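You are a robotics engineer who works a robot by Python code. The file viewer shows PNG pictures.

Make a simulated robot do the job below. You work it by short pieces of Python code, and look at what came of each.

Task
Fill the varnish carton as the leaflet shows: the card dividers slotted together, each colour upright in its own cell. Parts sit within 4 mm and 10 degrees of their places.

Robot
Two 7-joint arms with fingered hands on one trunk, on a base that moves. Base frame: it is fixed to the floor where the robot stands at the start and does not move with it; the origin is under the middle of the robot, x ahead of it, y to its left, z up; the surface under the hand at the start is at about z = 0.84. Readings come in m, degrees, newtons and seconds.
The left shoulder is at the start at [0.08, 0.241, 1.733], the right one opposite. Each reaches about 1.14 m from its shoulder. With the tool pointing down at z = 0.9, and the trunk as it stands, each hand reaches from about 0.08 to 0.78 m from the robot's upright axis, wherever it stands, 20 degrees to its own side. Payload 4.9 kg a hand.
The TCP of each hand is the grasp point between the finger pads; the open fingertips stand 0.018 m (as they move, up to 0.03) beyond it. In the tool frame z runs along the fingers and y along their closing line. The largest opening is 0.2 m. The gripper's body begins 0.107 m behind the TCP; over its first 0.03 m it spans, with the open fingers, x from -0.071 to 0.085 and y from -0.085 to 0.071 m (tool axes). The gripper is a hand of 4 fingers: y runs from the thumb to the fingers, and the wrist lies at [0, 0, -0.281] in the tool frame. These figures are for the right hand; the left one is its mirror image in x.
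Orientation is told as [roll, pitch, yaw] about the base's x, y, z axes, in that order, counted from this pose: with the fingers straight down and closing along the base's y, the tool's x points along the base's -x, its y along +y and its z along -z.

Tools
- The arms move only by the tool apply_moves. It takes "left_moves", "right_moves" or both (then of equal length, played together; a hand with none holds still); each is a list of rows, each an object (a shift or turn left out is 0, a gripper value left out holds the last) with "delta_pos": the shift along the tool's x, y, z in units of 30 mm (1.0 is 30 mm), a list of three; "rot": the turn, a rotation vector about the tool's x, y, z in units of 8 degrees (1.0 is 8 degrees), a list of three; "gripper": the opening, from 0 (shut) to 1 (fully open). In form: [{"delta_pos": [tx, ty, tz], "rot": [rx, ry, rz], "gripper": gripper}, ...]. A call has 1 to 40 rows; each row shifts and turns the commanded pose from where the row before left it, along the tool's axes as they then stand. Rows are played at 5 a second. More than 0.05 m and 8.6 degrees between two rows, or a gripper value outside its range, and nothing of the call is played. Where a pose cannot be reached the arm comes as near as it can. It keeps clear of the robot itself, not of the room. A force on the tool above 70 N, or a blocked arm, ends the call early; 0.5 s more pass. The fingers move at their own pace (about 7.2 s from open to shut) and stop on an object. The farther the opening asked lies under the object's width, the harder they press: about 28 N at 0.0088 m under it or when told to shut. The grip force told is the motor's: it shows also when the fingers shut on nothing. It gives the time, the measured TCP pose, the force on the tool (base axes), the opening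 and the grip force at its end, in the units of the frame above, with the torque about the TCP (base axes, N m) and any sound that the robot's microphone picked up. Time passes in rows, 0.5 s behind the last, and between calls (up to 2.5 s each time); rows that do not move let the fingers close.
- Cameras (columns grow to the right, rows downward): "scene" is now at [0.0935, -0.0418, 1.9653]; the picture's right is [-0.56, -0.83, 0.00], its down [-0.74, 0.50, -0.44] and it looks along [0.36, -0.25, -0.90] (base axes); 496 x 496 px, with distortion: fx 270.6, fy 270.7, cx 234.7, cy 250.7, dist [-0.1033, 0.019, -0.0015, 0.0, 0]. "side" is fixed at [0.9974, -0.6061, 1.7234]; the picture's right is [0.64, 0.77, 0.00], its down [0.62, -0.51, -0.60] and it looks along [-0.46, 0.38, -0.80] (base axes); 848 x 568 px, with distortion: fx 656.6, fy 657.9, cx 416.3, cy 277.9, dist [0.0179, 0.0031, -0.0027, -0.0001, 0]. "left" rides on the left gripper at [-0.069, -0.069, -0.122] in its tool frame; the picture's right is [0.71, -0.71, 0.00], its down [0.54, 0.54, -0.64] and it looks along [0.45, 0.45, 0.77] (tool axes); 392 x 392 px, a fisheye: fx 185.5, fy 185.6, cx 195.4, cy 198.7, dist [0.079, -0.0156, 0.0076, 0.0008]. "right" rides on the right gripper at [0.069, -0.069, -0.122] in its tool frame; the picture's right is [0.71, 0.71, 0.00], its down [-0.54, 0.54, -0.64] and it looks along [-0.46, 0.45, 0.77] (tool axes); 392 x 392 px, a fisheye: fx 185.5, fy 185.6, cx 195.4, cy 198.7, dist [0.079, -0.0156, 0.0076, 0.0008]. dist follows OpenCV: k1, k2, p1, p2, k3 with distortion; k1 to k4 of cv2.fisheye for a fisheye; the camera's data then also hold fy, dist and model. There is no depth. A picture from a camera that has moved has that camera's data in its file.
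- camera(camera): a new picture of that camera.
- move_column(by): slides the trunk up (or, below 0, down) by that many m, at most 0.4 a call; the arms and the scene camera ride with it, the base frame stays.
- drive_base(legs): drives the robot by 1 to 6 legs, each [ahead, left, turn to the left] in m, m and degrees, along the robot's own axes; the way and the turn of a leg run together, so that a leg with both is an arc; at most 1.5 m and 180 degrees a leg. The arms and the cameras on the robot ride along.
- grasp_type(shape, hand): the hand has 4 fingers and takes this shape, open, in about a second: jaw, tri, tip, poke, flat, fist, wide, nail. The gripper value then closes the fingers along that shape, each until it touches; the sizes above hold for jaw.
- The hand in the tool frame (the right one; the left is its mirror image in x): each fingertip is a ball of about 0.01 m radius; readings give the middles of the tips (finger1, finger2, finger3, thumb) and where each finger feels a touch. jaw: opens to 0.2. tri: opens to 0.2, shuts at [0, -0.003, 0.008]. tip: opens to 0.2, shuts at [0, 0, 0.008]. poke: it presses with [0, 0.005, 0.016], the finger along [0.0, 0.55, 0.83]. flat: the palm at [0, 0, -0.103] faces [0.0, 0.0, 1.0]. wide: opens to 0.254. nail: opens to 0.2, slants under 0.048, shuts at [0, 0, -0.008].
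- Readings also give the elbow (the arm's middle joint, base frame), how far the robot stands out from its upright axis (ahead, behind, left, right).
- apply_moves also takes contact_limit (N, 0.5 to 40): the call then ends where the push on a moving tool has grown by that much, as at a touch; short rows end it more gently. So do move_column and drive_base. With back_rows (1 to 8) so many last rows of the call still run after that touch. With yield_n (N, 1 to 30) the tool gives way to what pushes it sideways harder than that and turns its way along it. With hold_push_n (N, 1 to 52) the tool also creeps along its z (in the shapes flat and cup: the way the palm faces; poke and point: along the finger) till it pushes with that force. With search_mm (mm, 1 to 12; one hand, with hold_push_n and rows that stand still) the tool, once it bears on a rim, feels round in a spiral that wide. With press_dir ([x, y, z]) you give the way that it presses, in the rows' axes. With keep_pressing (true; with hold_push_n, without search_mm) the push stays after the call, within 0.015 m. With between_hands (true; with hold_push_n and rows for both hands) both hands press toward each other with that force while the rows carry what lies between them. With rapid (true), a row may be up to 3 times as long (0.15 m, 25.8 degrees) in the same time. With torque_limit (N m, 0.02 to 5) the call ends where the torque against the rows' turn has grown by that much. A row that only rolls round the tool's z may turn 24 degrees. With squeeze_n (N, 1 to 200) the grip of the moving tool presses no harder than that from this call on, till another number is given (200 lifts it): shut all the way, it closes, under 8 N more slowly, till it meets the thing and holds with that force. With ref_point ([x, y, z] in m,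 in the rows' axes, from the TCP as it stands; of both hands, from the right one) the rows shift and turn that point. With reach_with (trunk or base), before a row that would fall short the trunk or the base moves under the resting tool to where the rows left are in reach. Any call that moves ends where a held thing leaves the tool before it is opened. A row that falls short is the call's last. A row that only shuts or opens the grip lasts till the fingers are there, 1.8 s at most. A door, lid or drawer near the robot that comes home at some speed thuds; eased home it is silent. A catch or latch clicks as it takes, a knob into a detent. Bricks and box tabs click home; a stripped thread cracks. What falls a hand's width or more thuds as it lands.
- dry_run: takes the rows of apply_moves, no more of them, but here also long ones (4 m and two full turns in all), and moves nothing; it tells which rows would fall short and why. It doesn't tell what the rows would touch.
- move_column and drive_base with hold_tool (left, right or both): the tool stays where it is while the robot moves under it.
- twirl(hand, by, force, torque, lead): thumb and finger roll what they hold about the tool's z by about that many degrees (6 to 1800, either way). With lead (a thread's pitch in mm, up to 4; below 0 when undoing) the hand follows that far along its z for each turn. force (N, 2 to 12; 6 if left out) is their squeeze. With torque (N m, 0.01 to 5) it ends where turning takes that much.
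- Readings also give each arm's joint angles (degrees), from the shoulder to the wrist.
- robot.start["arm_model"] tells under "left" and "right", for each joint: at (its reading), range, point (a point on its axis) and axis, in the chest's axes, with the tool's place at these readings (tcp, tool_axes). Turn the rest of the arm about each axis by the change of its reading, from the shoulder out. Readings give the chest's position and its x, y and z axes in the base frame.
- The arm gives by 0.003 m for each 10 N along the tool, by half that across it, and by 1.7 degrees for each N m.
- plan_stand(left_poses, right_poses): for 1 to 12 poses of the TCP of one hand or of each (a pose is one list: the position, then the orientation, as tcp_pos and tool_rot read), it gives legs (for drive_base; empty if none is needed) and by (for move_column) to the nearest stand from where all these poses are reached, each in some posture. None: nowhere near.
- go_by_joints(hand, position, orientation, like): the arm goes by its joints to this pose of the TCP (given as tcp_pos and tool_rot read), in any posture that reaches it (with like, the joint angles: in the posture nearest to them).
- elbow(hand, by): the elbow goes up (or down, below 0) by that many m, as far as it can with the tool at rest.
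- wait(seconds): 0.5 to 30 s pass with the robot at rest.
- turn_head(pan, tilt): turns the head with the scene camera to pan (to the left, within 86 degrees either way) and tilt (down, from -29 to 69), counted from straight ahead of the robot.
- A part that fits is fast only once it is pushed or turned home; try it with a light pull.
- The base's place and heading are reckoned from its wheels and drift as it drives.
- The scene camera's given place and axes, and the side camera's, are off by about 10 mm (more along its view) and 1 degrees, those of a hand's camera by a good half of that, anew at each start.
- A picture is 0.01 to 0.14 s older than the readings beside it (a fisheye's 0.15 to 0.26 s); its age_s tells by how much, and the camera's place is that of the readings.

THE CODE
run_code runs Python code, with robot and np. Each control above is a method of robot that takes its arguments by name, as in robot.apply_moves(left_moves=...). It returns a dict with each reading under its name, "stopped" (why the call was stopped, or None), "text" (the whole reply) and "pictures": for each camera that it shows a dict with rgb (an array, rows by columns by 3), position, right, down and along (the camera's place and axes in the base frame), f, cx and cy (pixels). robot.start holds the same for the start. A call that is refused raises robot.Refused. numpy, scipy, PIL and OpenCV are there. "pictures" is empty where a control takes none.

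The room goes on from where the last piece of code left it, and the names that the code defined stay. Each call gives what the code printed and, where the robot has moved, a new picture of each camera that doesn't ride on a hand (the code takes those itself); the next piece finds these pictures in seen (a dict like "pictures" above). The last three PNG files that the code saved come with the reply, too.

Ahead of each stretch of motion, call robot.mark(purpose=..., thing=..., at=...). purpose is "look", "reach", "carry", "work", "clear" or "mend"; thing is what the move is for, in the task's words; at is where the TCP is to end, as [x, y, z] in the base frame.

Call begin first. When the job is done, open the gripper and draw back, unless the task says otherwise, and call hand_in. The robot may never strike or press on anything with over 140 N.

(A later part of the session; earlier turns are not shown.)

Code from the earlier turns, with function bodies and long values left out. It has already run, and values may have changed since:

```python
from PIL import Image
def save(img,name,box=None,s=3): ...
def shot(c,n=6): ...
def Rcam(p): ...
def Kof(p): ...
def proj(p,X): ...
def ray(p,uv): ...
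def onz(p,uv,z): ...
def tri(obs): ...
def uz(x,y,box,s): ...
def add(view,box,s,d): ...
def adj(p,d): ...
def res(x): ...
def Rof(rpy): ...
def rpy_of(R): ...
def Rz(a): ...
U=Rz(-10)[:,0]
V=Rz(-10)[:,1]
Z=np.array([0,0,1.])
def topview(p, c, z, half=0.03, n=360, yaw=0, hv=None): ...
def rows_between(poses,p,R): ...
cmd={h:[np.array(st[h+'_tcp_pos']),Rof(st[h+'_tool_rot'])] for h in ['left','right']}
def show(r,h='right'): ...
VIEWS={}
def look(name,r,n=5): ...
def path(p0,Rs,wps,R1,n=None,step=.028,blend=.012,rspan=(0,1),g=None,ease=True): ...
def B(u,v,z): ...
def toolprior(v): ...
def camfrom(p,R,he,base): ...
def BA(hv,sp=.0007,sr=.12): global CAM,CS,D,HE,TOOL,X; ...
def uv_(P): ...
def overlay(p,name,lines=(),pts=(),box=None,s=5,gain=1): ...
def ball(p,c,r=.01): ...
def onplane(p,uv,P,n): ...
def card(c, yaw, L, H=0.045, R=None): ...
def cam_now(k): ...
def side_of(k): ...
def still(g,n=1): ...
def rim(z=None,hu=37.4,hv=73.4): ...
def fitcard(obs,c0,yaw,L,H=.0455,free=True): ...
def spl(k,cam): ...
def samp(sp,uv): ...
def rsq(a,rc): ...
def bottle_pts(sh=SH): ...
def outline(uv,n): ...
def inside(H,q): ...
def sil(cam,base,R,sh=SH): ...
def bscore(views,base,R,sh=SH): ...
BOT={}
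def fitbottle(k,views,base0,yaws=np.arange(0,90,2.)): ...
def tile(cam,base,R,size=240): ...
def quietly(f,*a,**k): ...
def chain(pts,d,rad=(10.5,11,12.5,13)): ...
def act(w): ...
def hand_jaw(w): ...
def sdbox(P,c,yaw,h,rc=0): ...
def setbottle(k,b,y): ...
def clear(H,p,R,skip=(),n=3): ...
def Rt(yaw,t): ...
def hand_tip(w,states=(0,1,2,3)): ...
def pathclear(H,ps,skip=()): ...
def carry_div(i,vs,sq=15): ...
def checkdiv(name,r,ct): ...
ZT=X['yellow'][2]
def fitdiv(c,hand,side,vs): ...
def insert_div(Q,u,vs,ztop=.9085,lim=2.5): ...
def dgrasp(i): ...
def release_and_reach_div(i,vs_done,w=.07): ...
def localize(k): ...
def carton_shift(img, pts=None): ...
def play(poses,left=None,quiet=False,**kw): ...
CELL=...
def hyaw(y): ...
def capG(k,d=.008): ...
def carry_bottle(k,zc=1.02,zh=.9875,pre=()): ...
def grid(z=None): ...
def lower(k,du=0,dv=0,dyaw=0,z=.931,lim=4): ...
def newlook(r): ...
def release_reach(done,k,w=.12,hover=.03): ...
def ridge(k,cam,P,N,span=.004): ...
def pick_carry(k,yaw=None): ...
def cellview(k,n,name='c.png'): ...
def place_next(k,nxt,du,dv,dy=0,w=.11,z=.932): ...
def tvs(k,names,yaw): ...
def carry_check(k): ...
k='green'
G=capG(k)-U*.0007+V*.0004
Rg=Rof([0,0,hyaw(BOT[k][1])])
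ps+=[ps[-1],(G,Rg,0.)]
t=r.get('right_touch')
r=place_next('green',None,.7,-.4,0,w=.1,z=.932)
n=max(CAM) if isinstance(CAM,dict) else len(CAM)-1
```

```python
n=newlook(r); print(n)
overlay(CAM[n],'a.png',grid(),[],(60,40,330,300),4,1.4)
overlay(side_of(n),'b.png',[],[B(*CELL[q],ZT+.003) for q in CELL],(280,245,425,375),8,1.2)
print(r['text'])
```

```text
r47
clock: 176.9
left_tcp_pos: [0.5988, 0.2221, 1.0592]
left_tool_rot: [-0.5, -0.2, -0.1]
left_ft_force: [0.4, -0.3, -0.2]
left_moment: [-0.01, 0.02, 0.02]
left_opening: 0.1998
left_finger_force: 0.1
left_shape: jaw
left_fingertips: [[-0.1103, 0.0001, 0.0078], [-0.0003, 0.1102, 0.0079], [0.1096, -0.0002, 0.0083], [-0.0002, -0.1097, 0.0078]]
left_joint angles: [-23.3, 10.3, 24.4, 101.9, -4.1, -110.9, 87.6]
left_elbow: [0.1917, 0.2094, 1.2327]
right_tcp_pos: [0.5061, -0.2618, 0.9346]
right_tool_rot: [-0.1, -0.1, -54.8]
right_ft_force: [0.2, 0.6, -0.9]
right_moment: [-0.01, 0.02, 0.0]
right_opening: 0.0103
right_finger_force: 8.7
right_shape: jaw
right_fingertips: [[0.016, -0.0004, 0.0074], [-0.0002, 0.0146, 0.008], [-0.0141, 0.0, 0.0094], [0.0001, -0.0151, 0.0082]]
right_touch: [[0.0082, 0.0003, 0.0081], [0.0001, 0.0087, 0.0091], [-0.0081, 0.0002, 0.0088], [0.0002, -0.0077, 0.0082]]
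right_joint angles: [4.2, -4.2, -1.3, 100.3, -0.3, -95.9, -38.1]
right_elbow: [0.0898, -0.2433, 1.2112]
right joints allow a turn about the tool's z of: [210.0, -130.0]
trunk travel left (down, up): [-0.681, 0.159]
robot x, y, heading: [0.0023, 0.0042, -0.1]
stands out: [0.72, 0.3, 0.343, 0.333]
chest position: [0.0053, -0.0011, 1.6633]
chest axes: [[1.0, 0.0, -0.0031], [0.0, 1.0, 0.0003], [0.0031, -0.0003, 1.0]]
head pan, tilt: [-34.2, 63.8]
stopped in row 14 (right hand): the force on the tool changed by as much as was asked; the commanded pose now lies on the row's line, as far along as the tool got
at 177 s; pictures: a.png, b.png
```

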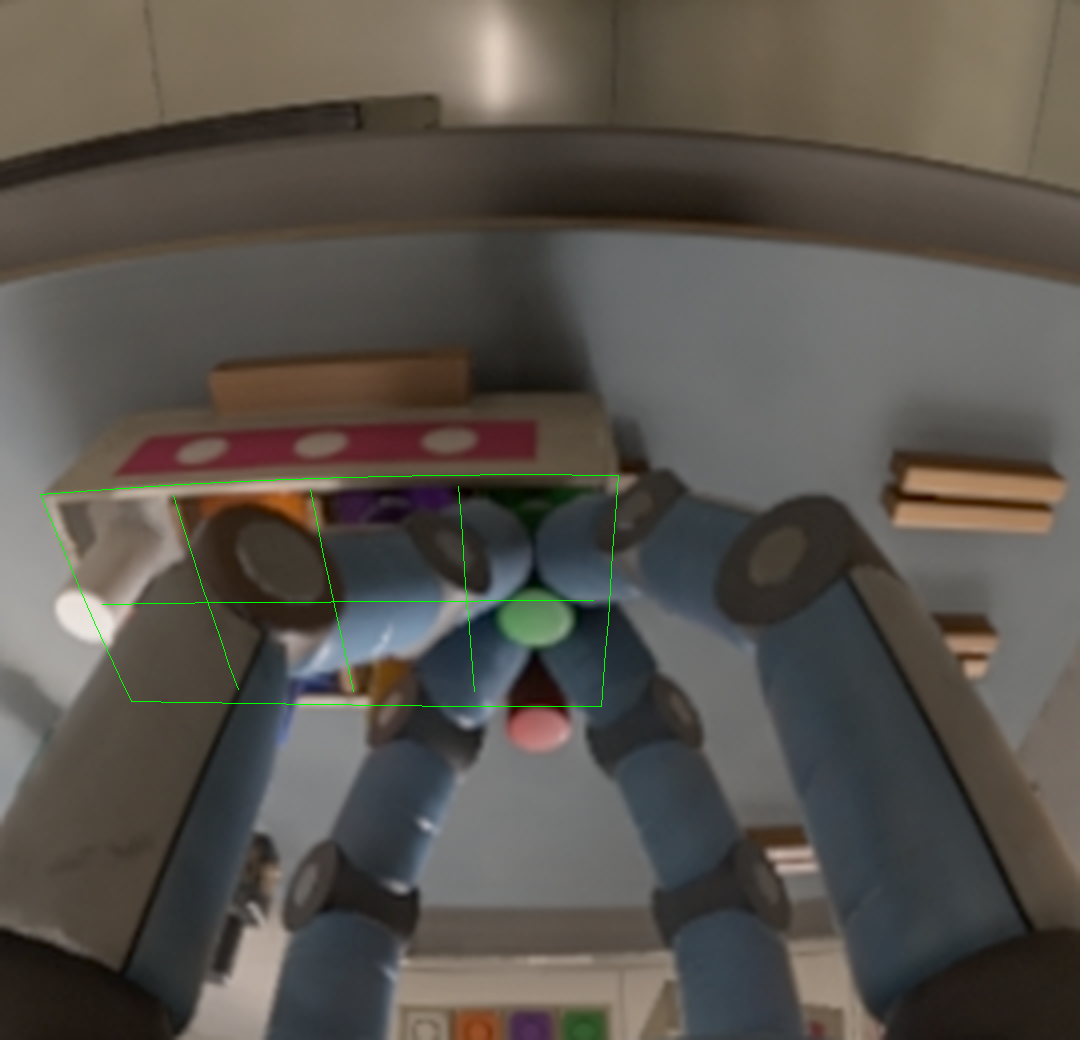

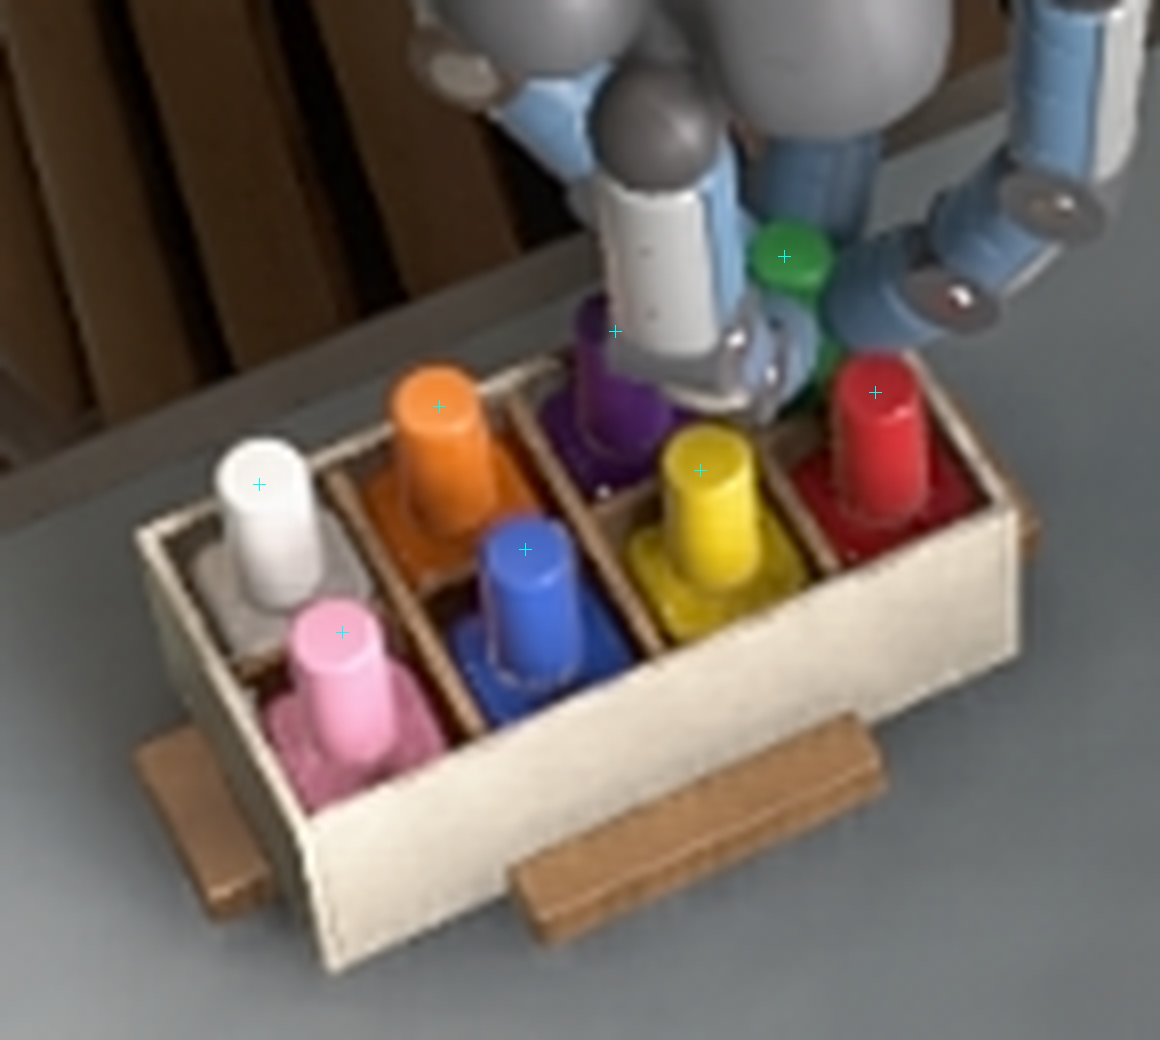

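```python
p0,Rs=cmd['right']; END=np.array([.50,-.46,1.06])
print('release clearance',clear(hand_jaw(20),*cmd['right']))
ps=[(p0+Z*d,Rs,None) for d in (.005,.016)]
pp=path(ps[-1][0],Rs,[np.r_[p0[:2],1.01],END],Rs,n=16,blend=.012)
pp=[(q[0],q[1],(.6 if q[0][2]>.985 else None)) for q in pp]
ps+=pp
d=robot.dry_run(right_moves=rows_between(ps,p0,Rs)); print(d['text'])
print([ (q[0].round(3).tolist(),q[2]) for q in ps])
```

```text
release clearance [(2.0, 'yellow cap'), (5.7, 'red cap'), (5.8, 'purple cap')]
every row is in reach
right fingertips at the last pose, as now bent (base frame): [[0.49, -0.446, 1.053], [0.511, -0.45, 1.052], [0.508, -0.471, 1.051], [0.487, -0.467, 1.052]]
[([0.507, -0.264, 0.94], None), ([0.507, -0.264, 0.951], None), ([0.507, -0.264, 0.955], None), ([0.507, -0.264, 0.966], None), ([0.507, -0.264, 0.983], None), ([0.507, -0.266, 1.002], 0.6), ([0.507, -0.28, 1.014], 0.6), ([0.506, -0.299, 1.019], 0.6), ([0.505, -0.317, 1.024], 0.6), ([0.505, -0.336, 1.028], 0.6), ([0.504, -0.355, 1.033], 0.6), ([0.503, -0.373, 1.038], 0.6), ([0.502, -0.392, 1.043], 0.6), ([0.502, -0.41, 1.047], 0.6), ([0.501, -0.429, 1.052], 0.6), ([0.501, -0.446, 1.056], 0.6), ([0.5, -0.456, 1.059], 0.6), ([0.5, -0.46, 1.06], 0.6)]
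at 177 s; pictures: scene, side
```

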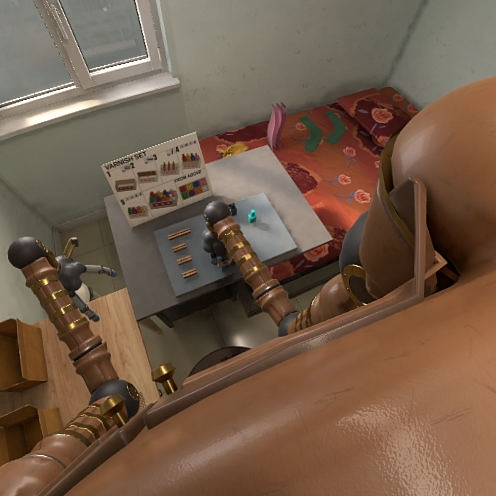

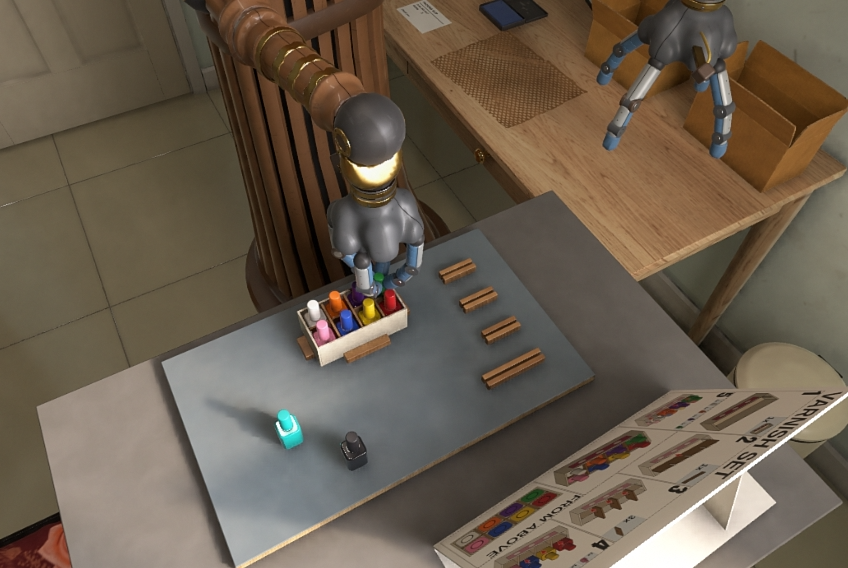

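```python
robot.mark(purpose='clear',thing='green varnish bottle',at=END.tolist())
r=play(still(.1,1),quiet=True); print(r['right_opening'],r['right_fingertips'],r.get('right_touch'))
assert r['right_opening']>.017
r=play(ps); print(r['right_opening'])
n=newlook(r); print(n,'carton',carton_shift(VIEWS[n]['side']['rgb']).round(2))
overlay(side_of(n),'b.png',[],[B(*CELL[q],ZT+.003) for q in CELL],(280,255,425,375),8,1.2)
Image.fromarray(CAM[n]['rgb']).resize((1176,1176),Image.LANCZOS).save('a.png')
sc=robot.camera(camera='scene')['pictures']['scene']['rgb']
Image.fromarray(sc[120:310,90:310]).resize((1320,1140),Image.LANCZOS).save('c.png')
```

```text
0.0216 [[0.0195, -0.0003, 0.006], [0.0002, 0.0201, 0.0076], [-0.0202, 0.0005, 0.0076], [0.0004, -0.0188, 0.0078]] None
182.2 stop: None | pos [0.4993, -0.4594, 1.0592] rot [-0.1, -0.1, -54.8] F [0.3, -0.6, -0.8] M [-0.03, -0.03, 0.04] open 0.12 grip 0.0
   meas-cmd mm [-0.7  0.6 -0.8] cmd rot [  0.   0. -55.]
0.12
r48 carton [-0.73  0.21  0.14]
at 182 s; pictures: scene, side, b.png, a.png, c.png
```

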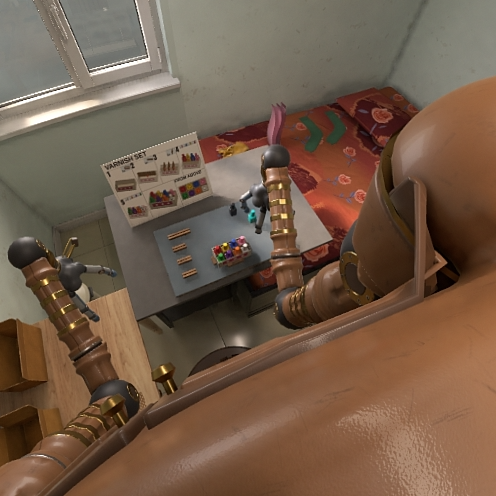

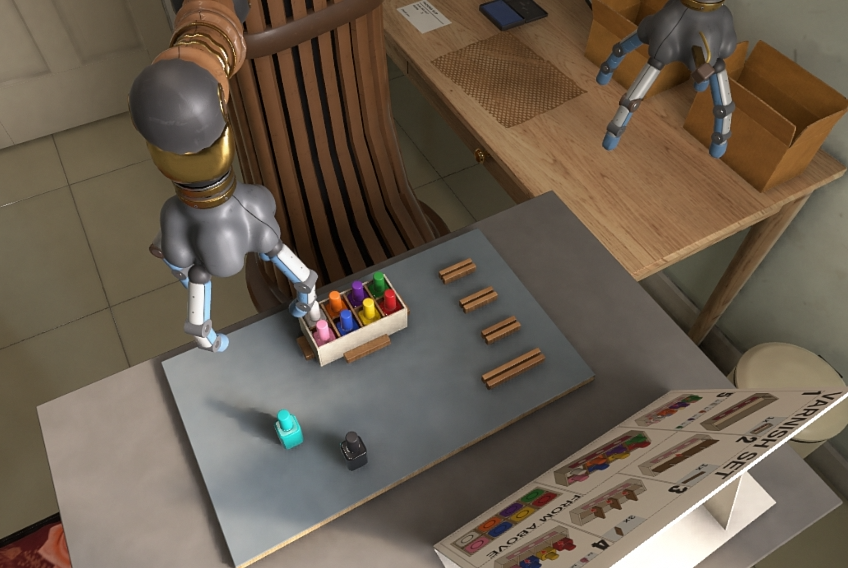

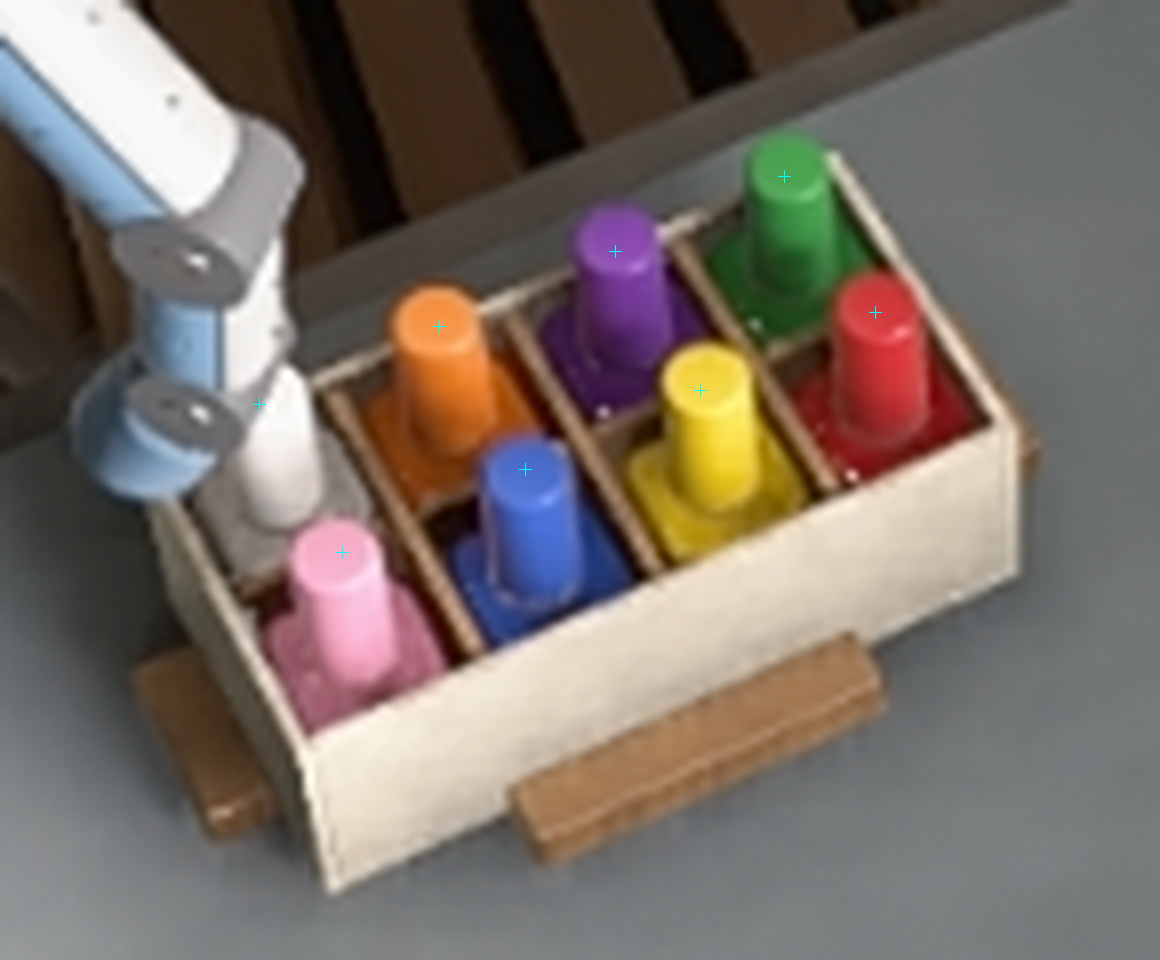

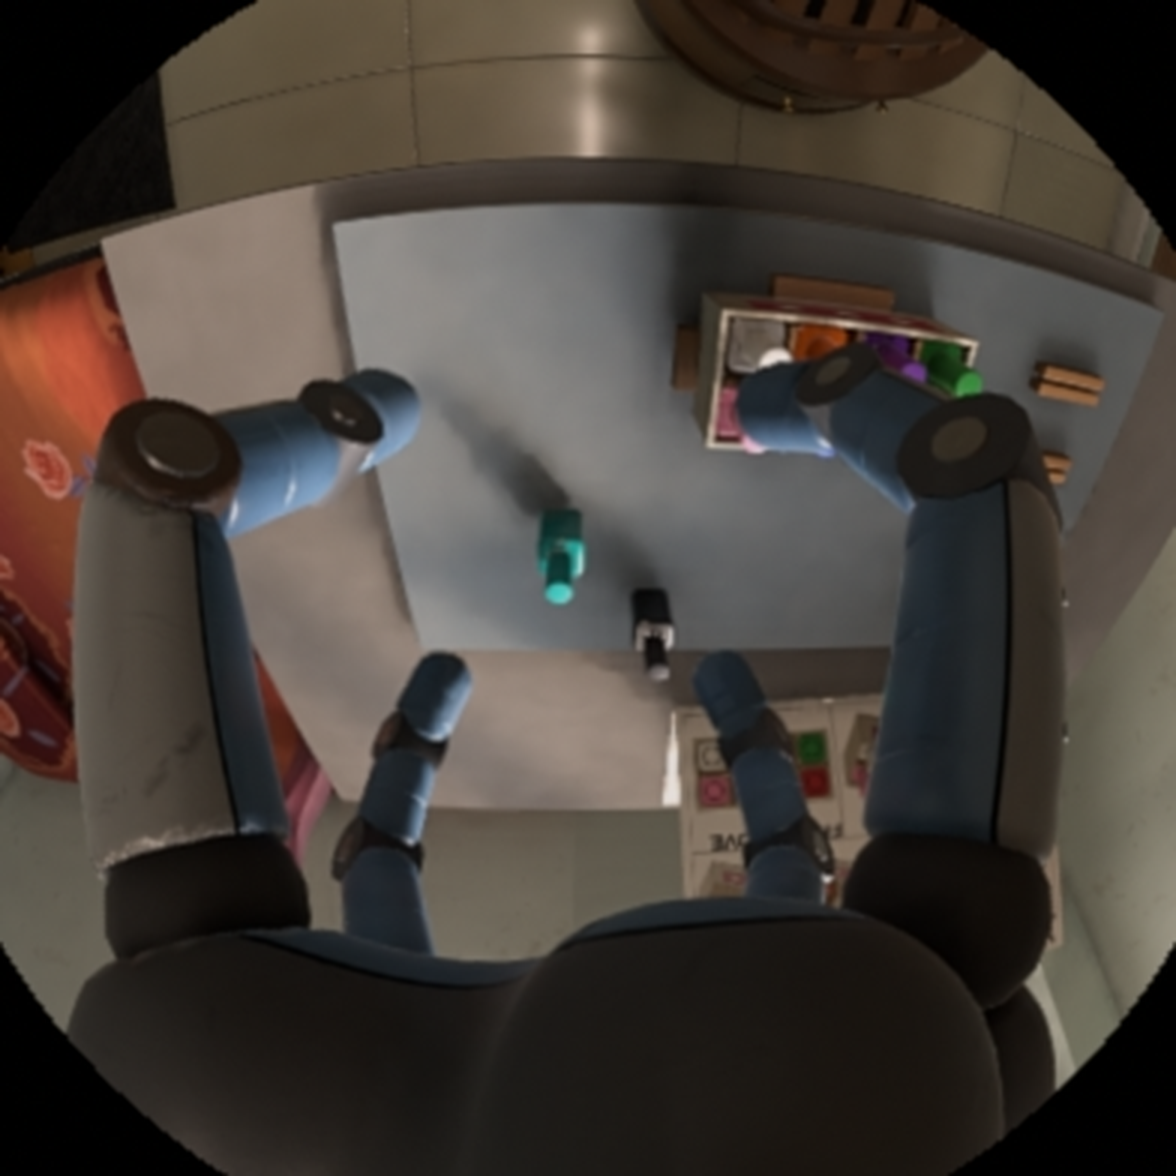

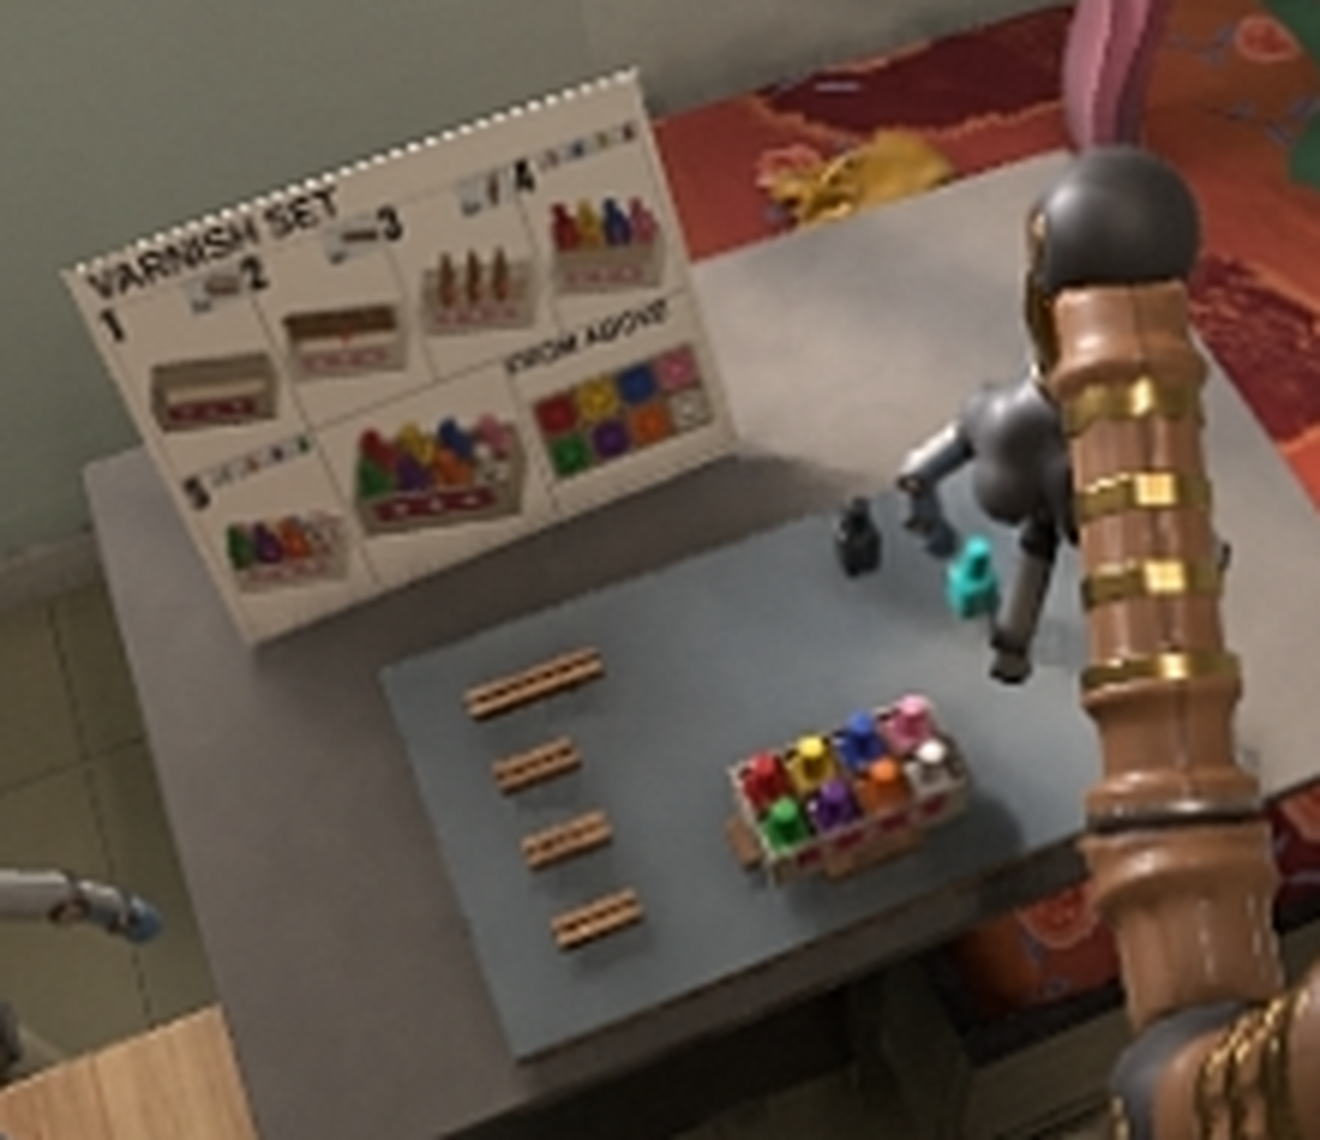

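```python
a=robot.start['pictures']['side']['rgb']; b=robot.camera(camera='side')['pictures']['side']['rgb']
Image.fromarray(np.vstack([a[170:568,100:848],b[170:568,100:848]])).resize((1122,1194),Image.LANCZOS).save('a.png')
```

```text
at 182 s; pictures: a.png
```

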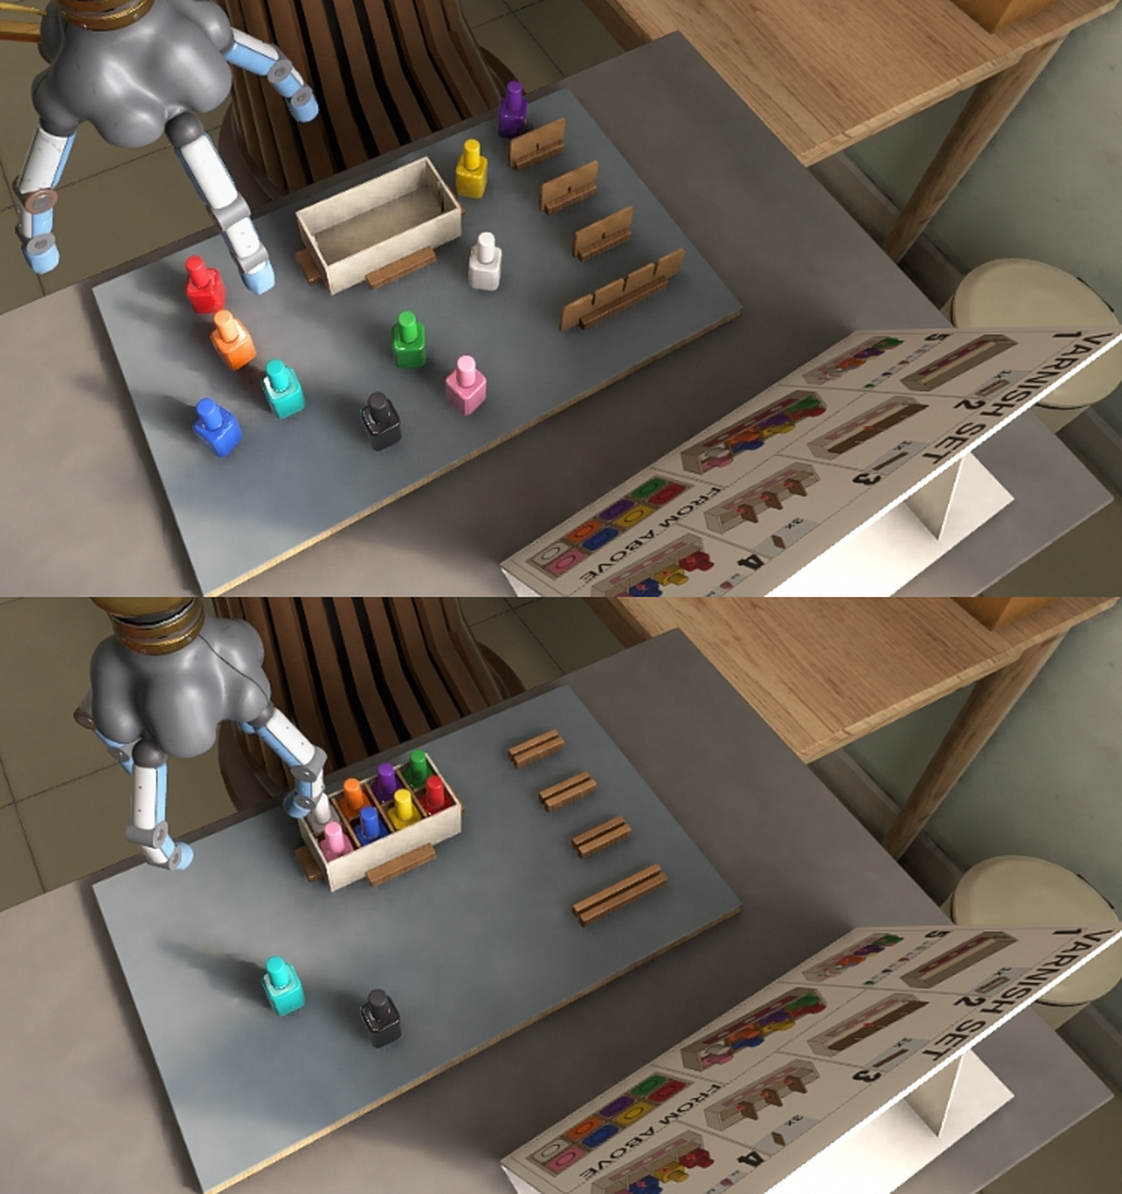

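Request:
hand_in()

```text
Handed in.
```

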